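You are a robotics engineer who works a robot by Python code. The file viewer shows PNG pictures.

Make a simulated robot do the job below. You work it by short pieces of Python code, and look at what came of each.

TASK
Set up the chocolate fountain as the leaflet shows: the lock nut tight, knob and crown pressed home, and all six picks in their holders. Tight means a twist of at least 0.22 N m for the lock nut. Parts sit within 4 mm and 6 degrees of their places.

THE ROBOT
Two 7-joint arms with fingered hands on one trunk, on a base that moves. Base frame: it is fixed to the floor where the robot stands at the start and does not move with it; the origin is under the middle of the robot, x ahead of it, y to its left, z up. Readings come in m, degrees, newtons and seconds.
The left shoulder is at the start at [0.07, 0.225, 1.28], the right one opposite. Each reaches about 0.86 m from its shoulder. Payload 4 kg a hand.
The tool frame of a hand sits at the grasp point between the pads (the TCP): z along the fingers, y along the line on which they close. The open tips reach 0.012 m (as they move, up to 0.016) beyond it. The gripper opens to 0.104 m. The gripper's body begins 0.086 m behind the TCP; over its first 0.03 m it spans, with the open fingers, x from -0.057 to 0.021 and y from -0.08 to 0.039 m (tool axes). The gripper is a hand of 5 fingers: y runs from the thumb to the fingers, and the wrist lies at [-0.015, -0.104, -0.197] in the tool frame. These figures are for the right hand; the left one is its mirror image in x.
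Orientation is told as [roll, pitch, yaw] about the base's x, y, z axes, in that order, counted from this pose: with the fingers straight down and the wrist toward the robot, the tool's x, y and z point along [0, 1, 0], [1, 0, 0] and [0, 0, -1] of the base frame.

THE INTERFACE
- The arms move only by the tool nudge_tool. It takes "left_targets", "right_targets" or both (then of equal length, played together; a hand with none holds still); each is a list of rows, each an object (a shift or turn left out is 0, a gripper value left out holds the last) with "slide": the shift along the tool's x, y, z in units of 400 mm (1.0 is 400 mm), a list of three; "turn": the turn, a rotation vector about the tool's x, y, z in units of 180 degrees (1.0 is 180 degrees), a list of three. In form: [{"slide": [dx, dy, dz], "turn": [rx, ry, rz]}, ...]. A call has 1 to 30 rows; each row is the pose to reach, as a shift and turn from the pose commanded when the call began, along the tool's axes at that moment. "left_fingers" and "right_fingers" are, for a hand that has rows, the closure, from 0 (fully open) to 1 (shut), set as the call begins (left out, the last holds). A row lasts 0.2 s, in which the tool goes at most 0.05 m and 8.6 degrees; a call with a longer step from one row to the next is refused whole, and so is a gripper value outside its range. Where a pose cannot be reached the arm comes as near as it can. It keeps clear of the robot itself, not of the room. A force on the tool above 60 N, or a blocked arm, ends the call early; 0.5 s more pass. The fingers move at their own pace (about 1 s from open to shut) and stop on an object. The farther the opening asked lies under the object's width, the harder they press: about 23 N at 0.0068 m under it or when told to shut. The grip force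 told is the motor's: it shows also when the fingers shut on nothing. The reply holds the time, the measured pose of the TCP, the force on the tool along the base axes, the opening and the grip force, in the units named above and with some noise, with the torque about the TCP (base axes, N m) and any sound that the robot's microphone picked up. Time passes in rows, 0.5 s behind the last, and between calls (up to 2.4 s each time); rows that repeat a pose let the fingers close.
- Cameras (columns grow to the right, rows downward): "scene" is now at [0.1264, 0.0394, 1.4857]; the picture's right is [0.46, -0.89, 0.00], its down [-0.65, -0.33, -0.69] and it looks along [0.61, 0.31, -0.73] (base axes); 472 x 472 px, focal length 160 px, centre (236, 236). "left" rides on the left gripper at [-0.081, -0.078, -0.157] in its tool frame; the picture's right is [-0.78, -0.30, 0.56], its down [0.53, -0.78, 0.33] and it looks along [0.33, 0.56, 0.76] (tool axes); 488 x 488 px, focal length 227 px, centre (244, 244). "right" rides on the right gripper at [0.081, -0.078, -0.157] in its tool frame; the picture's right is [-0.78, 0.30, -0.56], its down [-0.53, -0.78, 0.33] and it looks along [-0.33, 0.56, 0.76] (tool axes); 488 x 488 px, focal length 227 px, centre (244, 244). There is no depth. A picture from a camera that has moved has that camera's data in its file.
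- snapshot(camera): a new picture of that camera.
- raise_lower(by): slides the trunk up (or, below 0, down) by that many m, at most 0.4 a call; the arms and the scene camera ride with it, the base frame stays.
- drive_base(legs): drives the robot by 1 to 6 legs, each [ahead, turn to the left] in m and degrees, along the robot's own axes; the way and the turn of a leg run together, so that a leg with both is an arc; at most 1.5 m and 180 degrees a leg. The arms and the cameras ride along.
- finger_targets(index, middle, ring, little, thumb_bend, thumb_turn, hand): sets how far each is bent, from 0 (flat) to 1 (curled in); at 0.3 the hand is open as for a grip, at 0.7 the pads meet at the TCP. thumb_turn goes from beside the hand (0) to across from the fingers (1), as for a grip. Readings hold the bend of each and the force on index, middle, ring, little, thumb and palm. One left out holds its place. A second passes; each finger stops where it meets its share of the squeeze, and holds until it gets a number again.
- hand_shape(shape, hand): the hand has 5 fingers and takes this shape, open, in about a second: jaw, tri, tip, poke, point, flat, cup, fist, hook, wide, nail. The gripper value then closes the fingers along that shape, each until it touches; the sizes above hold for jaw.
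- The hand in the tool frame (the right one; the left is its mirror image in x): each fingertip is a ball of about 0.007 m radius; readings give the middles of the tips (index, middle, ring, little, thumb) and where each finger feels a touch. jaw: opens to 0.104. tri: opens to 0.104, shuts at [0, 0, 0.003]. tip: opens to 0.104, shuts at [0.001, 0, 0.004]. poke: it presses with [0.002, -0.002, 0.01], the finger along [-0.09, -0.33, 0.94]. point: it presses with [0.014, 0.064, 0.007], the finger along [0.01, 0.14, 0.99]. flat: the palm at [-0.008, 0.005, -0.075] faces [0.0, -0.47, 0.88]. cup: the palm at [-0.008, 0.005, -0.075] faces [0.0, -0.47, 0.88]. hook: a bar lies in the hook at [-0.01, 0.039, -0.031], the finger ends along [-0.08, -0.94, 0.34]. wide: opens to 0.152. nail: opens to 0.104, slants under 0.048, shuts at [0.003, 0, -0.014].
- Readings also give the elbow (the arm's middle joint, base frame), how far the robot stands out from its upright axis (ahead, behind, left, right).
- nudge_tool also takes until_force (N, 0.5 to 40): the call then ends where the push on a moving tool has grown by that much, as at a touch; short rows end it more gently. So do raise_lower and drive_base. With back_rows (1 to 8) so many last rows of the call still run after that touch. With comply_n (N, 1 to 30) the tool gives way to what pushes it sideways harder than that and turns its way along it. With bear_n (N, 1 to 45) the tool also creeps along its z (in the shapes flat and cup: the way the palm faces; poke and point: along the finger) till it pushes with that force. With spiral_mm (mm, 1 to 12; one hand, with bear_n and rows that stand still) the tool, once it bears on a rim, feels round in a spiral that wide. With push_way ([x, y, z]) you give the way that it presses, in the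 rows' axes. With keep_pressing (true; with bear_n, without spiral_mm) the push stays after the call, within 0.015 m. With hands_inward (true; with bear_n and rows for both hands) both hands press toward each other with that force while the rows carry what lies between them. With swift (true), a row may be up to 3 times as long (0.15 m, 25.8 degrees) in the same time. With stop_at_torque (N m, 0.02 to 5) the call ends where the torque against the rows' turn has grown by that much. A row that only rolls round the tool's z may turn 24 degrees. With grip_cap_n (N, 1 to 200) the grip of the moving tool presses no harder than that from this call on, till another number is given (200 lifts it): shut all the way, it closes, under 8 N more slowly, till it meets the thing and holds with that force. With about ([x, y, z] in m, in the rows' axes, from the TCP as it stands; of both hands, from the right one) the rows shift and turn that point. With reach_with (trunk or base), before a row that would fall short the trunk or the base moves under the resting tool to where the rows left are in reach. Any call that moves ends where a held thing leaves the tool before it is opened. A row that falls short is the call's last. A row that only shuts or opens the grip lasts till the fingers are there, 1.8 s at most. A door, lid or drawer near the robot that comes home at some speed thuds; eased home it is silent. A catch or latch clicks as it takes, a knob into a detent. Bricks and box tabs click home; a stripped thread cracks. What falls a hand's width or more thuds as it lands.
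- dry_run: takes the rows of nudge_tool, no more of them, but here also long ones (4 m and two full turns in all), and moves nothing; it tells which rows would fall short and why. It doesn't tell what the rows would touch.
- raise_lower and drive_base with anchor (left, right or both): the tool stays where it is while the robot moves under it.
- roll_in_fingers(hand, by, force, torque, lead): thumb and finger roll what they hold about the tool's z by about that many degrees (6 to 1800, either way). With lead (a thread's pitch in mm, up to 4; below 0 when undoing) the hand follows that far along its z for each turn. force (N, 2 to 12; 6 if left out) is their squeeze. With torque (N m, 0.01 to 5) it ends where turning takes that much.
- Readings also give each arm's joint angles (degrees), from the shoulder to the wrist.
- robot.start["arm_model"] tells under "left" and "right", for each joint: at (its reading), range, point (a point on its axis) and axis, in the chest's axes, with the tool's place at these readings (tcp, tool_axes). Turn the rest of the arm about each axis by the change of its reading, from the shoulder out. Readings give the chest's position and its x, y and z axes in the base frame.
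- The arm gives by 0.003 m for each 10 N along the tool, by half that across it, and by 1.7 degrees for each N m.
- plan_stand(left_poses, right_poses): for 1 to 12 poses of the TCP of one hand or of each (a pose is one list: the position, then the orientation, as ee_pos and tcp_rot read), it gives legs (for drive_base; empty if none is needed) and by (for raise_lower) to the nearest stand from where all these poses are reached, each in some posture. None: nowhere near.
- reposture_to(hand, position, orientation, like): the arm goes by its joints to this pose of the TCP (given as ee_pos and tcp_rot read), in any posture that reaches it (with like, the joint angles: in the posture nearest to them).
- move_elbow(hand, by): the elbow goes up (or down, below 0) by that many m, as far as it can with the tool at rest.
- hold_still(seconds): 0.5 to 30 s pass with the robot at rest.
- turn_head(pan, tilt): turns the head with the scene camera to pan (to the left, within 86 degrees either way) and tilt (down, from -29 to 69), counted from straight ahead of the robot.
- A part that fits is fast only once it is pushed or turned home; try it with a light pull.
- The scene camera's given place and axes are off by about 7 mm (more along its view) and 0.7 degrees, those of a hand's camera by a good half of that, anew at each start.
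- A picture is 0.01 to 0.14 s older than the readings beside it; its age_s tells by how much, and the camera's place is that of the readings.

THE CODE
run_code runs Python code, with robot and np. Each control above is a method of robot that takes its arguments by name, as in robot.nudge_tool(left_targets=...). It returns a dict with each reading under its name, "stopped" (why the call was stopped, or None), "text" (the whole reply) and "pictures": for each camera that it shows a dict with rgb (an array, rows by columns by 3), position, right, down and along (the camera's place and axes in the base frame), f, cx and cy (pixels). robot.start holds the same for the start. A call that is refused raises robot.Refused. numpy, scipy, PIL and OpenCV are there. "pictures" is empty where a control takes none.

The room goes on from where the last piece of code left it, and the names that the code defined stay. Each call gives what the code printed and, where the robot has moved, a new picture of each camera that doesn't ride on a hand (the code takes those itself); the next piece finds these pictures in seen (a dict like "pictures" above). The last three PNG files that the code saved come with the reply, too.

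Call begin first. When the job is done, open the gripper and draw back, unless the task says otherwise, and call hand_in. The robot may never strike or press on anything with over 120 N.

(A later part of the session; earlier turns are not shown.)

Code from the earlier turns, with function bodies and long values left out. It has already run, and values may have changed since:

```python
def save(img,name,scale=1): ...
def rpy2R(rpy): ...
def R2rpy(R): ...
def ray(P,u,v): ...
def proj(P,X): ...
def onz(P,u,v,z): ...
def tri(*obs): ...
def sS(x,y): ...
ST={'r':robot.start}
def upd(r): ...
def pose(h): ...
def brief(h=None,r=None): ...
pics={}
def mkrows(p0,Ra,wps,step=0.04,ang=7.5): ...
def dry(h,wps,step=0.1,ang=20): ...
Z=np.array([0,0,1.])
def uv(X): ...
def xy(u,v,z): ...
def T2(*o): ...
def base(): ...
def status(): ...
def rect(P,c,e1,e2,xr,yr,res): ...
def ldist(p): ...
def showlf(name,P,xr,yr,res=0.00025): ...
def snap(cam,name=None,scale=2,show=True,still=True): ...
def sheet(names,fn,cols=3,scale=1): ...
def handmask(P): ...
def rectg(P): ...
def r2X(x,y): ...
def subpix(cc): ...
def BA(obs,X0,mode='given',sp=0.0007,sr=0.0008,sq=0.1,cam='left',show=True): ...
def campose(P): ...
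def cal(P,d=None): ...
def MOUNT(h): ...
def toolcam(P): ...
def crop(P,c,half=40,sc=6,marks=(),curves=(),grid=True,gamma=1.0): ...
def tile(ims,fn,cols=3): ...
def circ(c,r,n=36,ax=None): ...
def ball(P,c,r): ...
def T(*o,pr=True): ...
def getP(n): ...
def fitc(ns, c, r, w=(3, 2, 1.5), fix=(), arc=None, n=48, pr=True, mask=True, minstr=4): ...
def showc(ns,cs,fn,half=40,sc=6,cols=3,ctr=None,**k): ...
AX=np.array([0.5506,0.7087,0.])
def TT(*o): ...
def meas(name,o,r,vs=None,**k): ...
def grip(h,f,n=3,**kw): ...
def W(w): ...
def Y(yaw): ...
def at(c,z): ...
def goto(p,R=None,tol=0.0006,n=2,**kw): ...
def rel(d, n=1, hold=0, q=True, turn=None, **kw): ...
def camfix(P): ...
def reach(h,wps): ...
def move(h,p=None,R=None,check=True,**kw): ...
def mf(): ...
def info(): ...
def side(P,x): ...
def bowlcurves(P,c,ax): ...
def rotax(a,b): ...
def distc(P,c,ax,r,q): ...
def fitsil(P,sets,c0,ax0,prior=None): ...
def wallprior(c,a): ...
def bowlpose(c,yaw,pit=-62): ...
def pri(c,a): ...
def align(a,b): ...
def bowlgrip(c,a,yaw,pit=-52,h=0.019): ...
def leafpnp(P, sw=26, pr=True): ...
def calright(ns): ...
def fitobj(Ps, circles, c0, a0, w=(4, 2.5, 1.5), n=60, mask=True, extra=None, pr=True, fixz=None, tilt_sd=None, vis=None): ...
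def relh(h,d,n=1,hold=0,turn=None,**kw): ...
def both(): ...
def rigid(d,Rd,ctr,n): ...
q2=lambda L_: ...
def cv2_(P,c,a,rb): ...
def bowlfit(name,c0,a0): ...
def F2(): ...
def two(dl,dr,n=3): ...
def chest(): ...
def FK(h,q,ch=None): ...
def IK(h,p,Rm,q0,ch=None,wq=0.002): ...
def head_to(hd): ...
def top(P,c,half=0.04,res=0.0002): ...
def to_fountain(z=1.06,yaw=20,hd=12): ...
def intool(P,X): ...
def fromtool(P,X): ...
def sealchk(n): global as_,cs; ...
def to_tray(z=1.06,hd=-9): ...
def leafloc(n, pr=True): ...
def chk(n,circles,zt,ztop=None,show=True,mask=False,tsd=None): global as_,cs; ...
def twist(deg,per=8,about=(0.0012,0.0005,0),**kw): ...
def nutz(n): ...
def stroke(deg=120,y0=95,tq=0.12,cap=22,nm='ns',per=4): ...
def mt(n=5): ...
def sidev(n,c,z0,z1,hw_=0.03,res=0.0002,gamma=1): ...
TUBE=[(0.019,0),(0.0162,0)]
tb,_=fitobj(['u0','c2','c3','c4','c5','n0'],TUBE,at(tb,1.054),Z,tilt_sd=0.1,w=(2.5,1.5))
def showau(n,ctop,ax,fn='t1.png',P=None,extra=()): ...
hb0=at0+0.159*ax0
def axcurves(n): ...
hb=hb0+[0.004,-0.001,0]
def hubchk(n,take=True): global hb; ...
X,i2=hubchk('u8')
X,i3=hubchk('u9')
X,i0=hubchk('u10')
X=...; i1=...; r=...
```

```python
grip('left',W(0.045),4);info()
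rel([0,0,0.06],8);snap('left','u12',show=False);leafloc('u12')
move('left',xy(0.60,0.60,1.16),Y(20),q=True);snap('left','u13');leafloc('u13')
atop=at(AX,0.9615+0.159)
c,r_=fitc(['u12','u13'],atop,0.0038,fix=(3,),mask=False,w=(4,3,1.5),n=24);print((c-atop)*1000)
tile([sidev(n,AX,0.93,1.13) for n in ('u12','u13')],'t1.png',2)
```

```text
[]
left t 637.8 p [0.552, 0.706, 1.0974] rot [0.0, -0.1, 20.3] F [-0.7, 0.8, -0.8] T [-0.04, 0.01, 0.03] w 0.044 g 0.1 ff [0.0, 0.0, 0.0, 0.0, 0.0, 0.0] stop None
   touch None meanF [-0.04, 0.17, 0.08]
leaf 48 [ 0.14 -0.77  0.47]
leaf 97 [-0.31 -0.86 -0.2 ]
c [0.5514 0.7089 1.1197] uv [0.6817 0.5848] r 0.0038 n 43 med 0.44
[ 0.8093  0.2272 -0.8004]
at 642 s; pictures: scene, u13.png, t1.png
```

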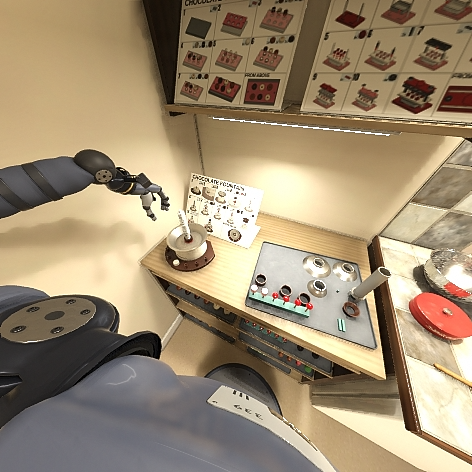

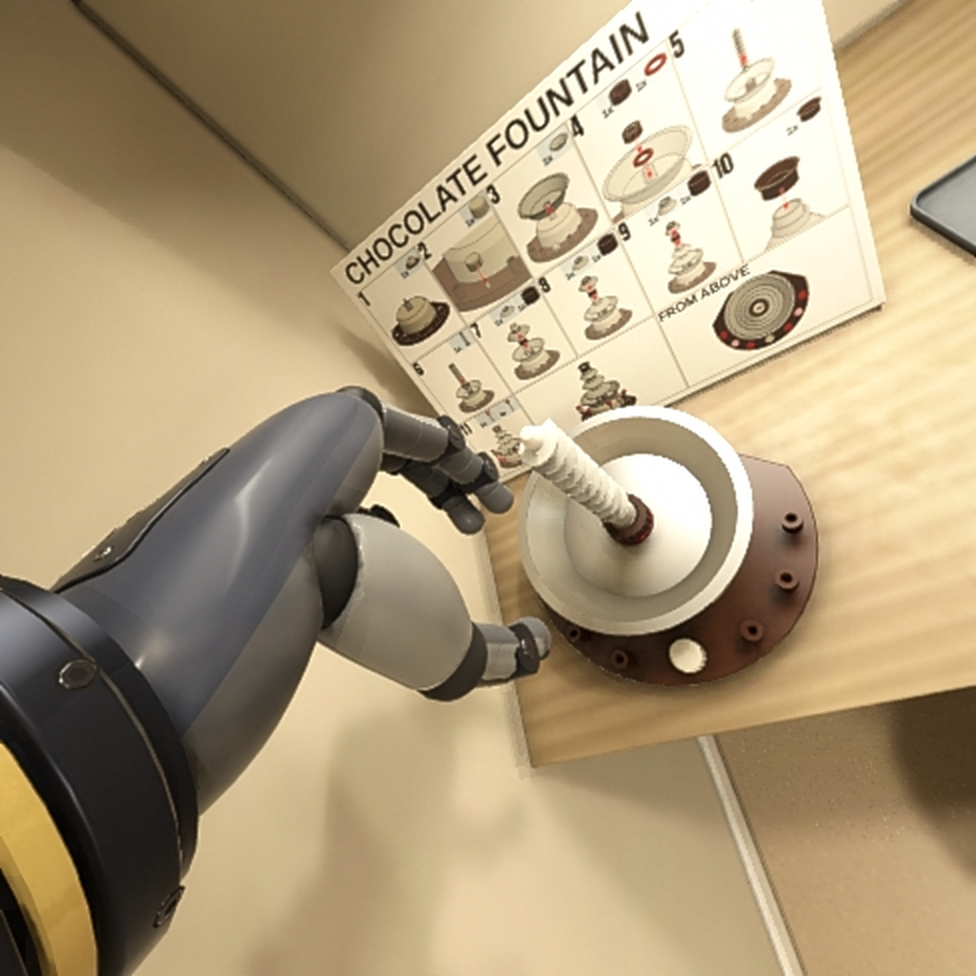

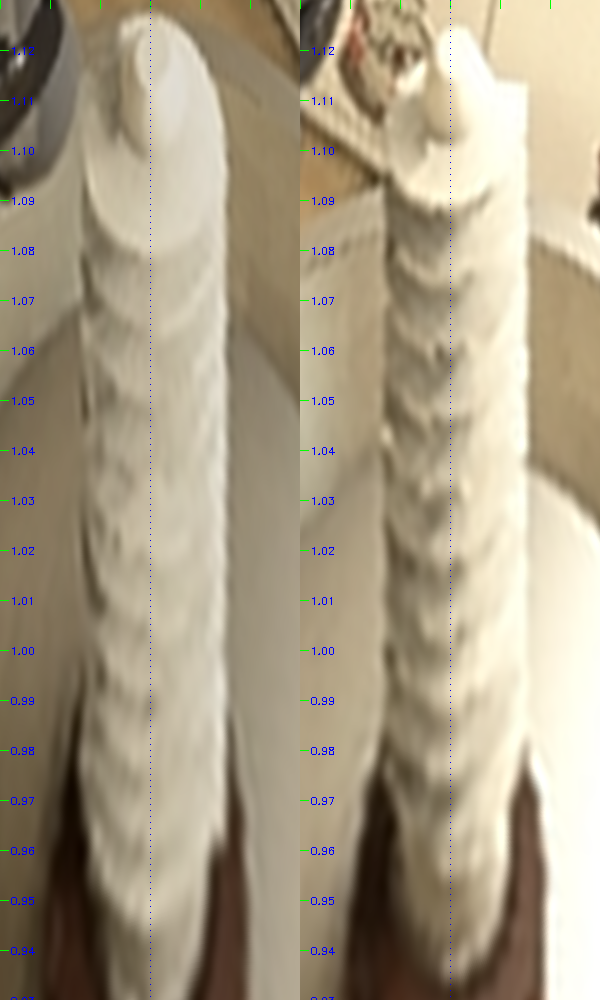

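```python
atop=np.array([0.5512,0.7088,1.120])
move('left',xy(0.62,0.50,1.19),Y(10),q=True)
move('left',xy(0.70,0.30,1.14),Y(0),q=True)
head_to(-9)
yaw=-25
print(reach('left',[(at(tb,1.12),Y(yaw)),(at(tb,1.03),Y(yaw)),(at(tb,1.17),Y(yaw))]))
move('left',at(tb,1.12),Y(yaw),f=W(0.056),q=True)
goto(at(tb,1.075)-Y(yaw)@[0.002,0.001,0],Y(yaw));snap('left','v0',show=False);status()
t1,_=fitobj(['v0'],TUBE,tb,Z,tilt_sd=0.1,w=(2.5,1.5),mask=False,fixz=(1.054,1e-5))
d=Y(yaw)@(intool('v0',t1)-[0.0018,0.0008,-0.018]);rel(d,8,until_force=2);info()
snap('left','v1')
t1,_=fitobj(['v1'],TUBE,tb,Z,tilt_sd=0.1,w=(2.5,1.5),mask=False,fixz=(1.054,1e-5));print(intool('v1',t1))
for r_,z_ in [(0.026,0.894),(0.026,0.885),(0.019,0.894)]:
    fitc(['v0','v1','u0','u1','u5','c2','c3','n0','n1'],at(tb,z_),r_,fix=(0,1),arc='near',mask=False,w=(2,1.2))
```

```text
(True, 'every row is in reach')
base uv [0.1724 0.1138] head -8.6 chest z 1.2987 stop None
  left uv [ 0.7533 -0.1691  1.0747] rot [-0.1, -0.3, -24.6] elbow [0.6112 0.1999 1.1979] q [70.8, 4.1, -64.7, 72.1, 38.2, -77.8, 43.3]
  right uv [ 0.2716 -0.4049  1.2238] rot [-0.4, -0.1, -21.4] elbow [-0.1196 -0.2737  1.3895] q [69.4, 136.5, -52.4, 137.7, 102.8, -59.1, 23.2]
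c [ 0.7729 -0.0135  1.054 ] a [-0.0006 -0.0001  1.    ] n 115 med 0.31
[]
left t 653.8 p [0.7715, -0.0125, 1.0373] rot [-0.1, -0.1, -24.8] F [0.1, 0.4, 1.0] T [0.02, 0.01, 0.03] w 0.0544 g 0.0 ff [0.0, 0.1, 0.0, 0.0, 0.0, 0.0] stop None
   touch None meanF None
c [ 0.7721 -0.0126  1.054 ] a [0.0002 0.0001 1.    ] n 94 med 0.31
[ 0.0005  0.001  -0.0169]
c [ 0.7723 -0.0132  0.8967] uv [ 0.7541 -0.1669] r 0.0257 n 194 med 0.34
c [ 0.7723 -0.0132  0.8883] uv [ 0.7541 -0.1669] r 0.0257 n 144 med 0.33
c [ 0.7723 -0.0132  0.8954] uv [ 0.7541 -0.1669] r 0.0186 n 185 med 0.42
at 654 s; pictures: scene, v1.png
```

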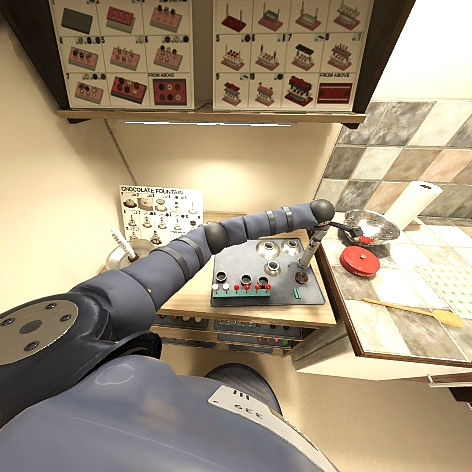

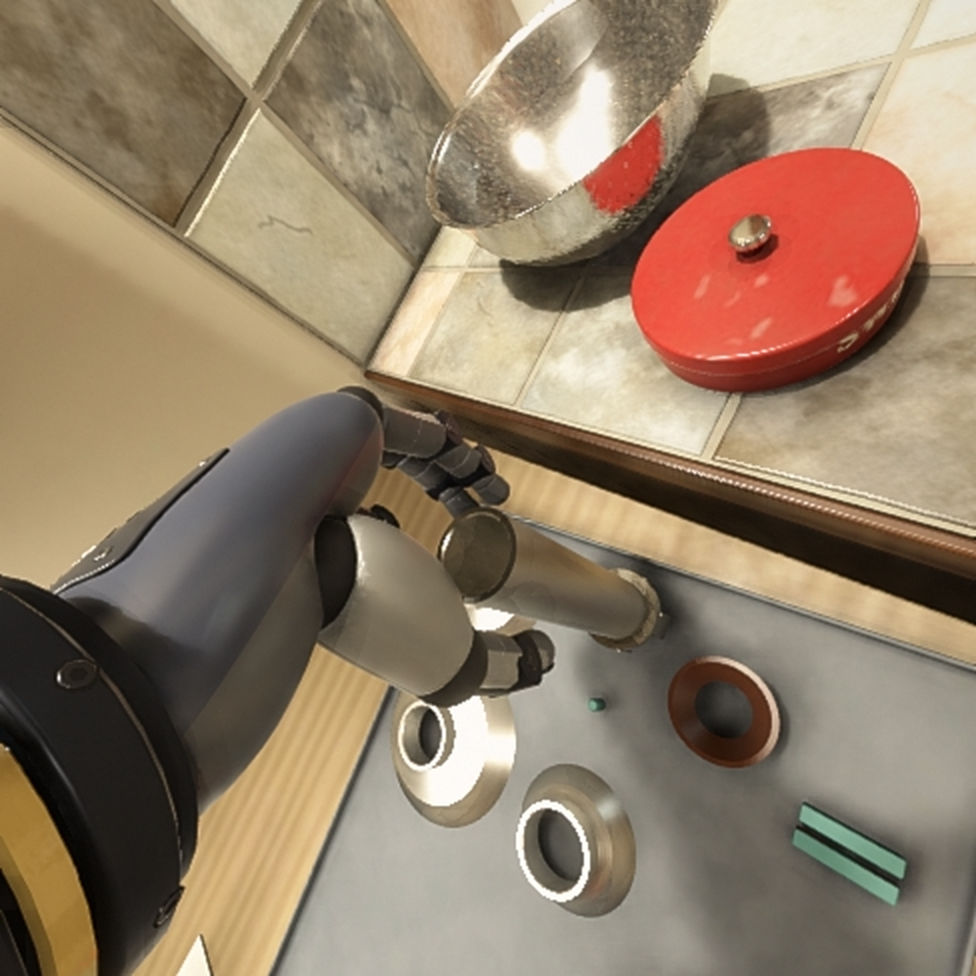

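```python
d=Y(yaw)@(intool('v1',t1)-[0.0016,0.0008,-0.018]);rel(d,1)
snap('left','v2',show=False);t1,_=fitobj(['v2'],TUBE,tb,Z,tilt_sd=0.1,w=(2.5,1.5),mask=False,fixz=(1.054,1e-5));tt0=intool('v2',t1);print(tt0)
grip('left',1.0,8,grip_cap_n=7);grip('left',1.0,5,grip_cap_n=20);info()
r=rel([0,0,0.05],17,until_force=5);info();print(mf())
r=rel([0,0,0.06],8);snap('left','v3');info()
def tubecurves(P,top,ft):
    a=(ft-top)/np.linalg.norm(ft-top)
    return [proj(P,circ(top,0.019,30,a)),proj(P,circ(ft,0.0257,30,a)),proj(P,circ(ft,0.019,30,a)),proj(P,circ(ft+0.0325*a,0.0257,30,a))]
ft0=tt0+[0,0,0.158]
tile([crop(toolcam(pics[n]),(275,290),62,6,curves=tubecurves(toolcam(pics[n]),tt0,ft0),gamma=0.8) for n in ('v2','v3')],'t1.png',2)
```

```text
c [ 0.7731 -0.013   1.054 ] a [-0.0004  0.      1.    ] n 93 med 0.30
[ 0.0025  0.0027 -0.0173]
[]
left t 659.2 p [0.7691, -0.014, 1.0376] rot [-0.1, -0.1, -24.7] F [-0.5, 0.3, 0.3] T [0.02, -0.01, 0.03] w 0.0256 g 20.0 ff [9.5, 9.4, 0.0, 0.0, 20.4, 0.0] stop None
   touch [[-0.009, 0.0162, 0.004], [0.0081, 0.0169, 0.004], None, None, [-0.0003, -0.0185, 0.0026]] meanF [0.12, 0.21, -0.14]
[]
left t 662.9 p [0.7705, -0.017, 1.0863] rot [-0.1, -0.1, -24.7] F [0.5, 0.2, -2.0] T [-0.01, -0.03, 0.01] w 0.0259 g 20.4 ff [12.1, 10.2, 0.0, 0.0, 20.5, 0.1] stop None
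   touch [[-0.0062, 0.0157, 0.0046], [0.0081, 0.0163, 0.0039], None, None, [-0.0024, -0.0185, 0.0028]] meanF None
[ 0.1  -0.02 -1.65]
[]
left t 666.1 p [0.7691, -0.0177, 1.1443] rot [-0.1, -0.2, -24.7] F [0.3, -0.7, -1.2] T [-0.02, 0.02, 0.02] w 0.0255 g 20.5 ff [11.5, 12.0, 0.0, 0.0, 20.1, 0.0] stop None
   touch [[-0.006, 0.0166, 0.0045], [0.007, 0.0166, 0.0042], None, None, [-0.0002, -0.0188, 0.0033]] meanF [0.14, 0.22, -1.45]
at 666 s; pictures: scene, v3.png, t1.png
```

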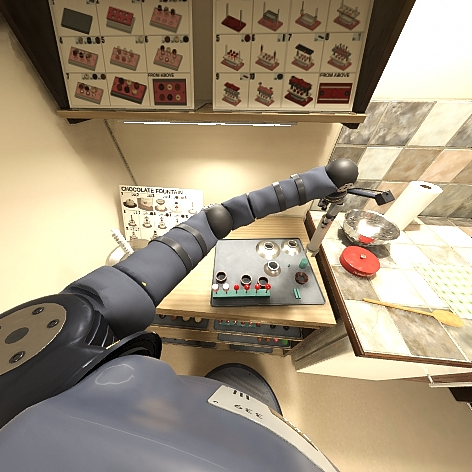

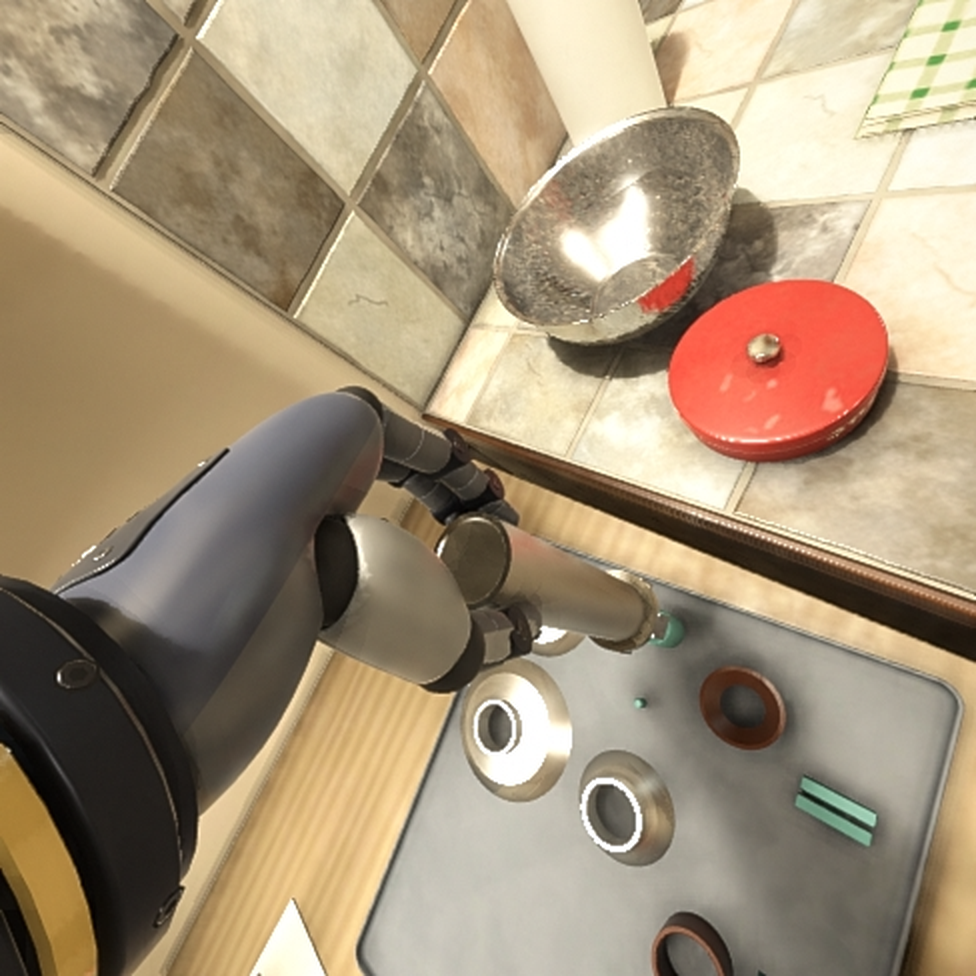

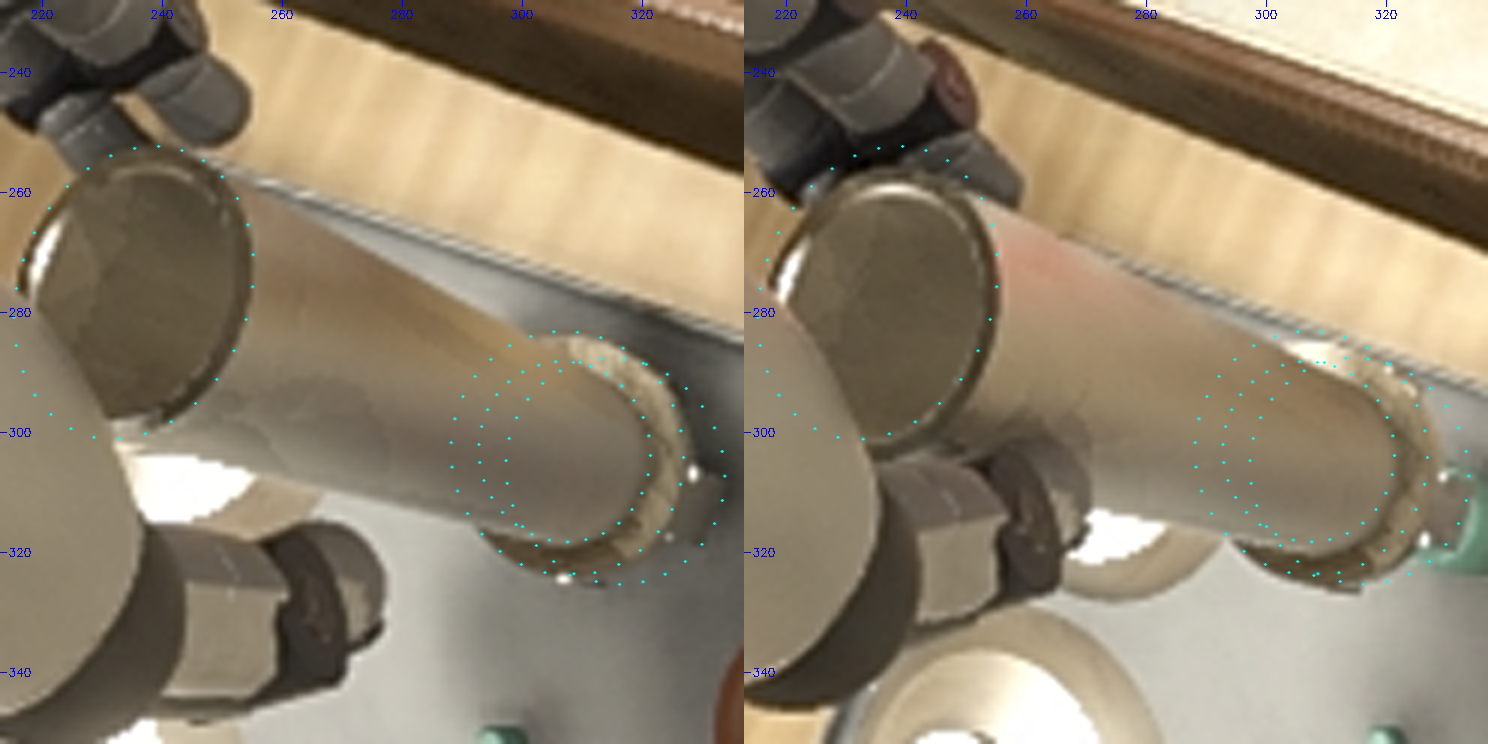

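```python
move('left',xy(0.72,0.08,1.19),Y(-5),q=True,step=0.02,ang=4)
upd(robot.raise_lower(by=0.135));status()
head_to(12);yaw=20
print(reach('left',[(at(AX,1.325),Y(yaw)),(at(AX,1.11),Y(yaw))]))
move('left',at(AX,1.325),Y(yaw),q=True,step=0.02,ang=4);status()
snap('left','v4');leafloc('v4')
ft=ft0+[0,-0.0015,0];tt=tt0+[0.001,-0.002,0]
def tubechk(n,take=True):
    global ft,tt
    if take: snap('left',n,show=False)
    leafloc(n,pr=False);Pt=toolcam(pics[n])
    f1,_=fitobj([Pt],[(0.0257,0,'near'),(0.019,0.0008,'near')],ft,[0,0,-1],w=(2.5,1.5),mask=False,fixz=(ft0[2],1e-5),tilt_sd=0.1,pr=False);ft=f1
    tt,_=fitobj([Pt],TUBE,tt,[0,0,-1],w=(2.5,1.5),mask=False,fixz=(tt0[2],1e-5),tilt_sd=0.1,pr=False)
    X=fromtool(n,ft);Xt=fromtool(n,tt);print('flange in tool',ft,'flange-AX',((X-AX)[:2]*1000).round(1),'z %.4f'%X[2],'top-AX',((Xt-AX)[:2]*1000).round(1))
    P=getP(n)
    return X,Xt,crop(Pt,(315,305),30,12,curves=tubecurves(Pt,tt,ft)[1:]+[proj(P,circ(atop,0.004,12)),proj(P,circ(atop-[0,0,0.012],0.0143,24))],gamma=0.8)
X,Xt,i0=tubechk('v4',False);save(i0,'t1.png')
```

```text
base uv [0.1724 0.1138] head -8.6 chest z 1.4322 stop None
  left uv [0.7228 0.0819 1.3272] rot [0.0, 0.5, -5.3] elbow [0.6212 0.401  1.3911] q [78.0, 40.4, -57.2, 115.6, 55.8, -103.5, 63.5]
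  right uv [ 0.2721 -0.4049  1.3573] rot [-0.4, -0.1, -21.4] elbow [-0.1227 -0.2712  1.525 ] q [69.4, 136.3, -52.0, 137.5, 103.0, -59.4, 23.2]
(True, 'every row is in reach')
base uv [0.1683 0.1187] head 12.0 chest z 1.4317 stop None
  left uv [0.6821 0.5856 1.324 ] rot [-0.2, -0.1, 19.8] elbow [0.2945 0.6675 1.4152] q [62.3, 81.4, -43.1, 103.7, 73.7, -76.7, 27.3]
  right uv [ 0.4483 -0.3336  1.358 ] rot [-0.4, -0.3, -0.7] elbow [ 0.0336 -0.3508  1.5223] q [69.4, 136.4, -52.0, 137.5, 103.0, -59.4, 23.2]
leaf 21 [ 0.05 -0.01  0.04]
flange in tool [0.0014 0.0014 0.1407] flange-AX [2.2 1.6] z 1.1828 top-AX [-0.3  2.1]
at 677 s; pictures: scene, v4.png, t1.png
```

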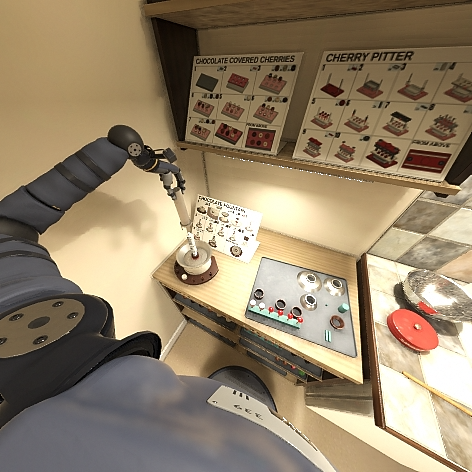

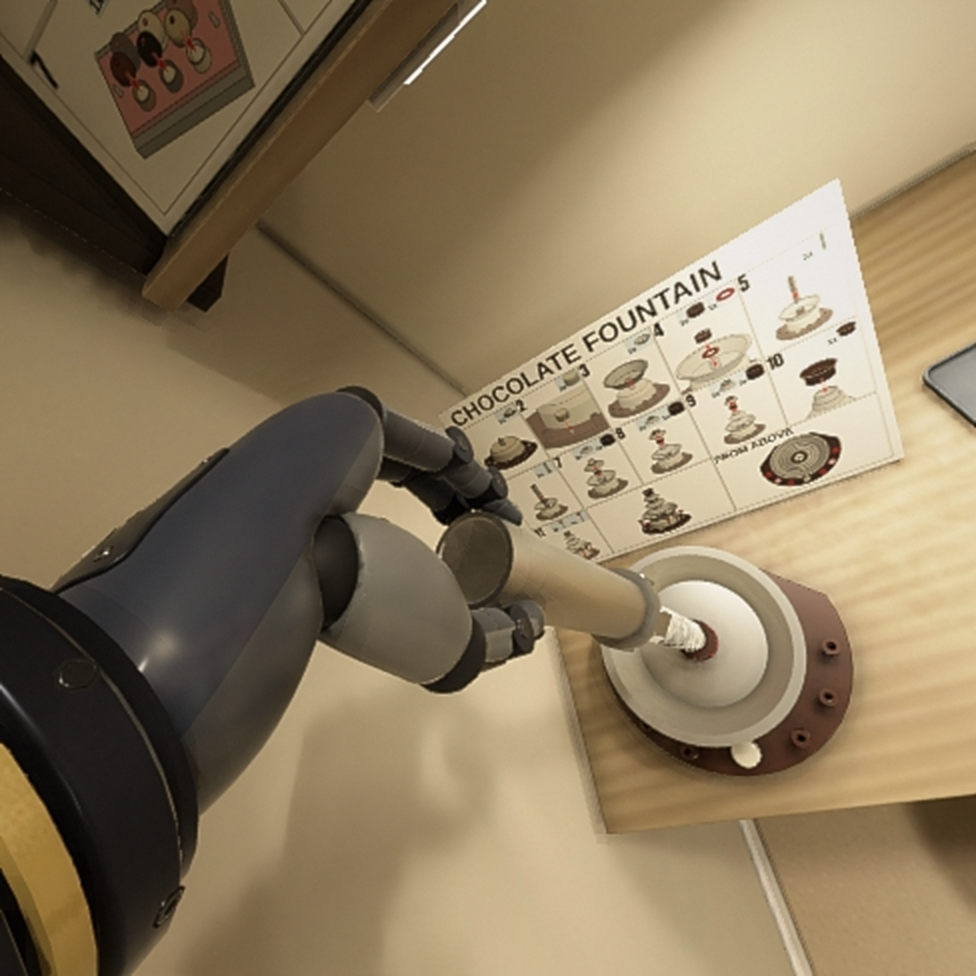

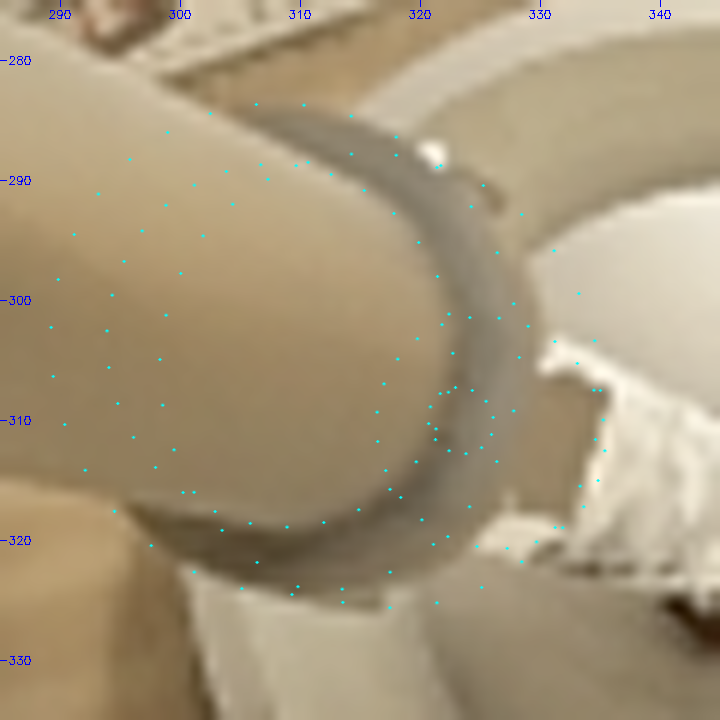

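```python
ims=[]
for i,z in enumerate((1.16,1.14,1.127)):
    r=rel(at(atop,z)-X,5,until_force=2)
    if r['stopped']: info()
    X,Xt,im=tubechk('v%d'%(5+i));ims.append(im)
info();tile(ims[1:],'t1.png',2)
```

```text
flange in tool [0.0015 0.0013 0.1407] flange-AX [ 1.1 -0.5] z 1.1601 top-AX [-1.  -0.1]
flange in tool [0.0015 0.0013 0.1407] flange-AX [-0.9  0.4] z 1.1397 top-AX [-3.3  1. ]
flange in tool [0.0013 0.0013 0.1407] flange-AX [ 1.4 -0.2] z 1.1282 top-AX [-0.9  0.9]
[]
left t 682.9 p [0.551, 0.7083, 1.2692] rot [-0.2, -0.1, 19.8] F [0.1, 0.1, -0.7] T [0.0, 0.0, 0.0] w 0.0255 g 20.4 ff [10.3, 10.8, 0.0, 0.0, 19.3, 0.0] stop None
   touch [[-0.0081, 0.016, 0.0035], [0.0071, 0.0168, 0.0039], None, None, [-0.0011, -0.0195, 0.0031]] meanF [0.07, 0.08, -1.4]
at 683 s; pictures: scene, t1.png
```

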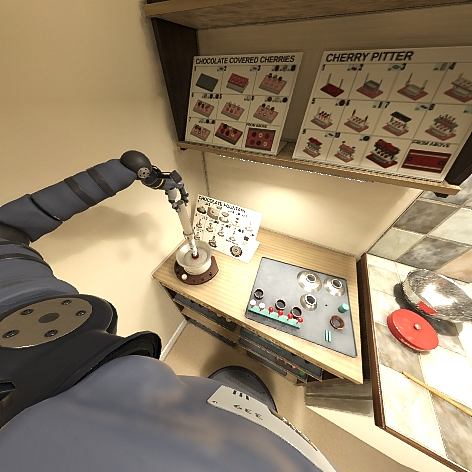

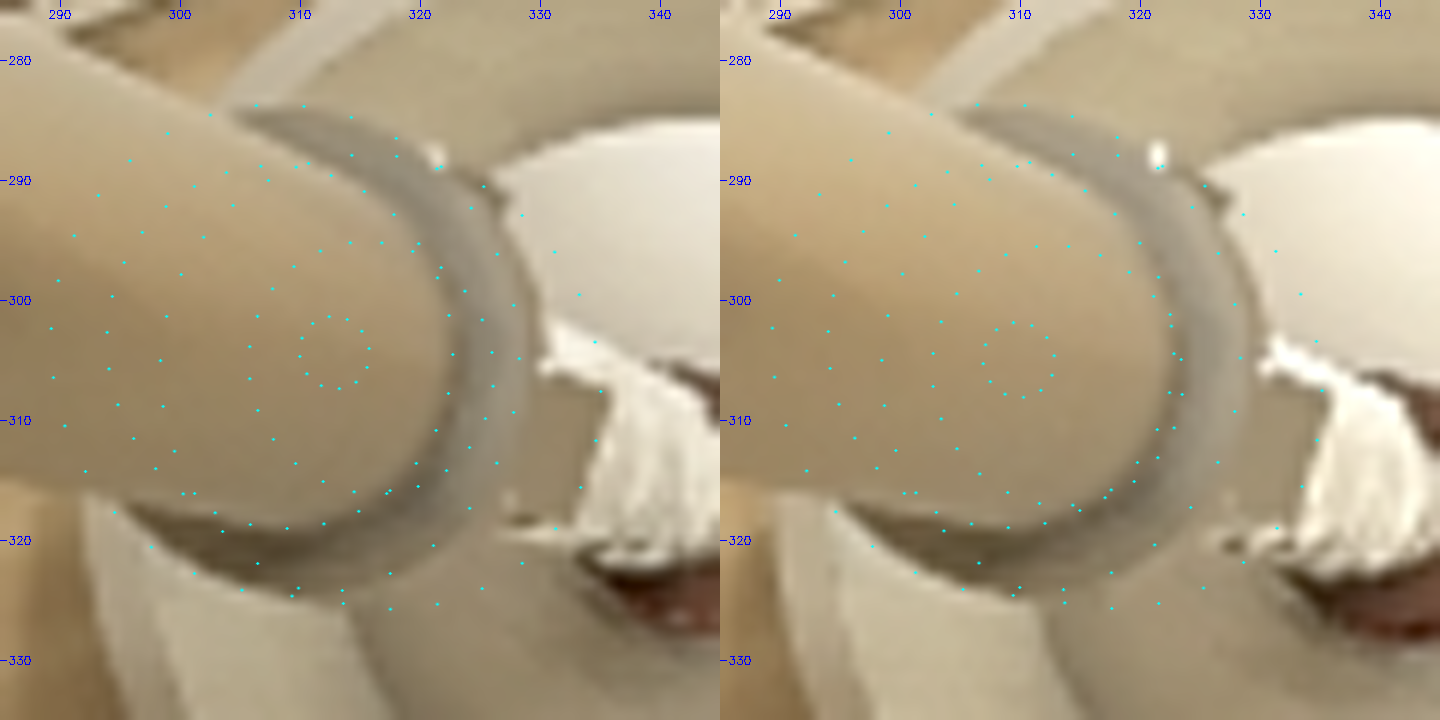

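```python
for i,z in enumerate((1.105,1.07,1.03,0.995)):
    ref=X*0.6+Xt*0.4 if i else X
    d=at(atop if i<2 else AX,0)-at(ref,0);d[2]=z-X[2]
    r=rel(d,int(abs(d[2])/0.003)+1,until_force=2.5)
    X,Xt,im=tubechk('v%d'%(8+i));print(ST['r']['left_mean force'],r['stopped'])
    if r['stopped']: break
info();save(im,'t1.png');save(pics['v%d'%(8+i)]['rgb'],'t2.png',2)
```

```text
flange in tool [0.0008 0.0008 0.1407] flange-AX [0.6 0.3] z 1.1040 top-AX [-1.3  2.3]
[0.21, -0.34, -1.04] None
flange in tool [-0.      0.0005  0.1407] flange-AX [ 0.7 -2. ] z 1.0710 top-AX [-1.5  0.9]
[-0.08, -0.11, -1.13] None
flange in tool [0.0003 0.0005 0.1407] flange-AX [ 0.7 -1. ] z 1.0292 top-AX [-1.3  1.6]
[-0.05, 0.47, -1.61] None
flange in tool [ 0.0027 -0.0002  0.1407] flange-AX [-1.3  0.1] z 0.9966 top-AX [-2.1  1.1]
[0.2, -0.18, -1.85] None
[]
left t 695.6 p [0.5511, 0.7066, 1.1383] rot [-0.2, -0.1, 19.8] F [0.0, -0.4, -1.1] T [0.0, -0.01, 0.01] w 0.0252 g 20.0 ff [11.4, 13.2, 0.1, 0.0, 19.9, 0.0] stop None
   touch [[-0.0054, 0.0158, 0.0037], [0.0067, 0.0168, 0.004], None, None, [0.0001, -0.0196, 0.0023]] meanF [0.2, -0.18, -1.85]
at 696 s; pictures: scene, t1.png, t2.png
```

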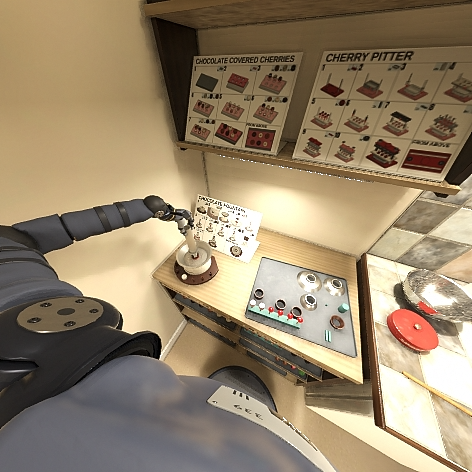

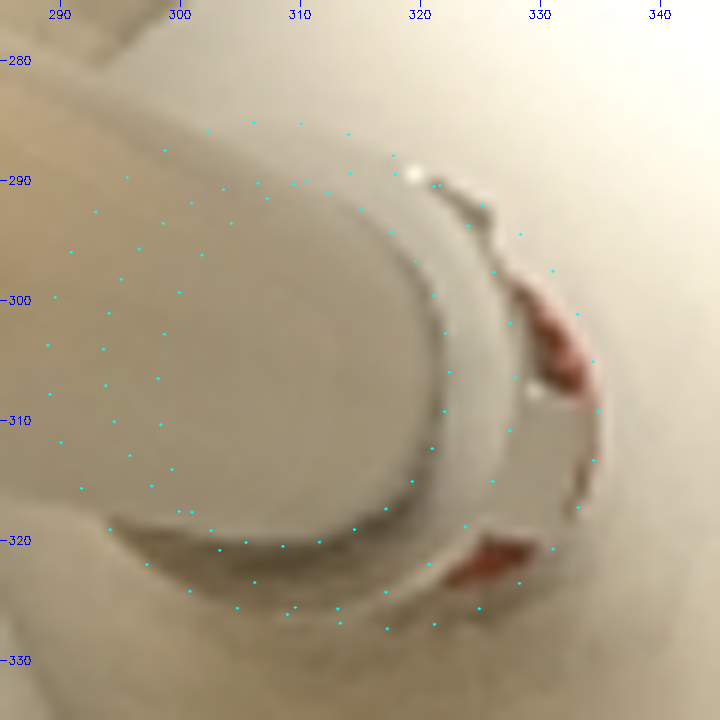

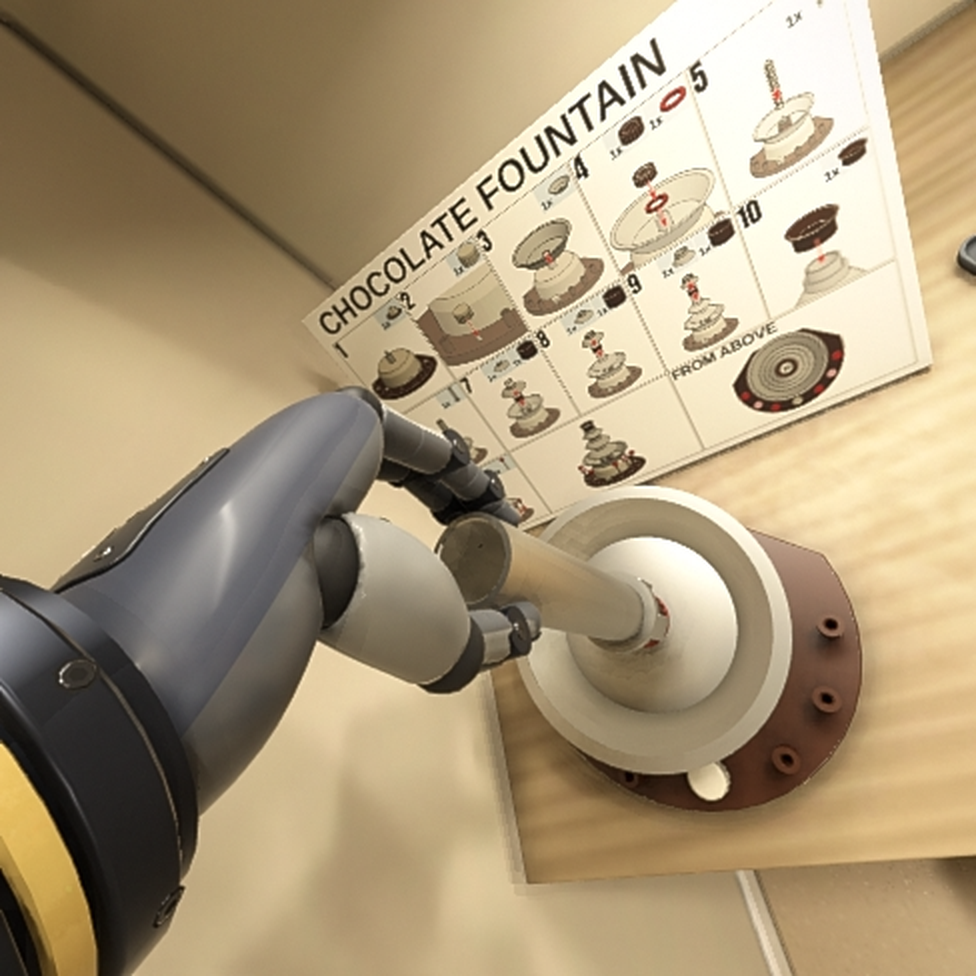

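```python
for i,z in enumerate((0.991,0.979,0.966)):
    ref=X*0.8+Xt*0.2
    d=at(AX,0)-at(ref,0);d[2]=z-X[2]
    r=rel(d,int(abs(d[2])/0.0015)+1,until_force=2.5)
    X,Xt,im=tubechk('v%d'%(12+i));print(ST['r']['left_mean force'],r['stopped'])
    if r['stopped']: break
info();save(im,'t1.png')
```

```text
flange in tool [ 0.0029 -0.0006  0.1407] flange-AX [0.2 1.6] z 0.9901 top-AX [0.1 2.7]
[0.04, 0.05, -1.3] None
flange in tool [ 0.0039 -0.0005  0.1407] flange-AX [-0.6  0.1] z 0.9795 top-AX [-0.3  0.1]
[0.29, 0.46, -1.32] None
flange in tool [ 0.0032 -0.0009  0.1407] flange-AX [-0.8 -1.3] z 0.9747 top-AX [-0.5 -0.7]
[-0.08, -0.27, 0.21] stopped in row 5 (left hand): the force on the tool changed by as much as was asked; the commanded pose now lies on the row's line, as far along as the tool got
[]
left t 701.8 p [0.5506, 0.7053, 1.1159] rot [-0.2, -0.1, 19.8] F [-0.8, -0.4, 0.6] T [-0.02, 0.01, 0.03] w 0.0252 g 19.4 ff [10.6, 12.4, 0.0, 0.0, 19.9, 0.0] stop None
   touch [[-0.0064, 0.0159, 0.0037], [0.0068, 0.0167, 0.0034], None, None, [0.0003, -0.0184, 0.0034]] meanF [-0.08, -0.27, 0.21]
at 702 s; pictures: scene, t1.png
```

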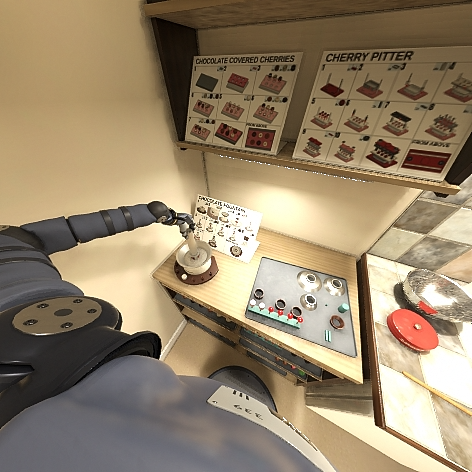

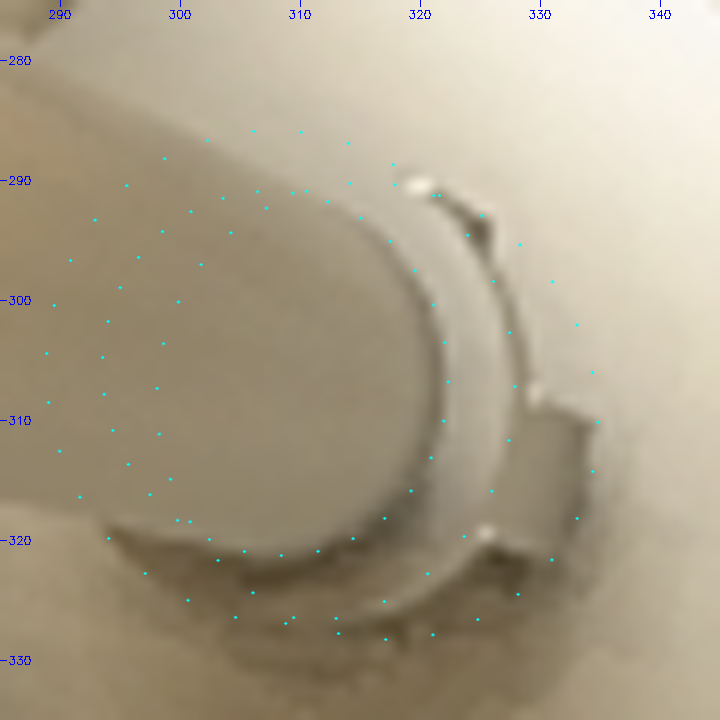

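```python
rel([0.0009,0.0016,0.003],2);X,Xt,im=tubechk('v15')
d=at(AX,0)-at(X,0)
if np.linalg.norm(d)>0.0007: rel(d,1);X,Xt,im=tubechk('v16')
r=rel([0,0,-0.012],10,until_force=2.5);X,Xt,im=tubechk('v17');info();save(im,'t1.png')
```

```text
flange in tool [ 0.0017 -0.0004  0.1407] flange-AX [1.2 0. ] z 0.9777 top-AX [0.5 1.7]
flange in tool [ 0.0015 -0.0002  0.1407] flange-AX [ 0.2 -0. ] z 0.9772 top-AX [-0.7  1.3]
flange in tool [ 0.0017 -0.0006  0.1407] flange-AX [0.8 0.2] z 0.9702 top-AX [0.4 1.3]
[]
left t 706.9 p [0.551, 0.7084, 1.1121] rot [-0.2, -0.1, 19.8] F [-0.1, -0.5, -0.9] T [0.05, -0.02, 0.02] w 0.025 g 20.0 ff [10.4, 10.4, 0.1, 0.1, 19.5, 0.1] stop None
   touch [[-0.0076, 0.0151, 0.0039], [0.0064, 0.0167, 0.004], None, None, [-0.0011, -0.0187, 0.0032]] meanF [0.17, 0.26, -0.95]
at 707 s; pictures: scene, t1.png
```

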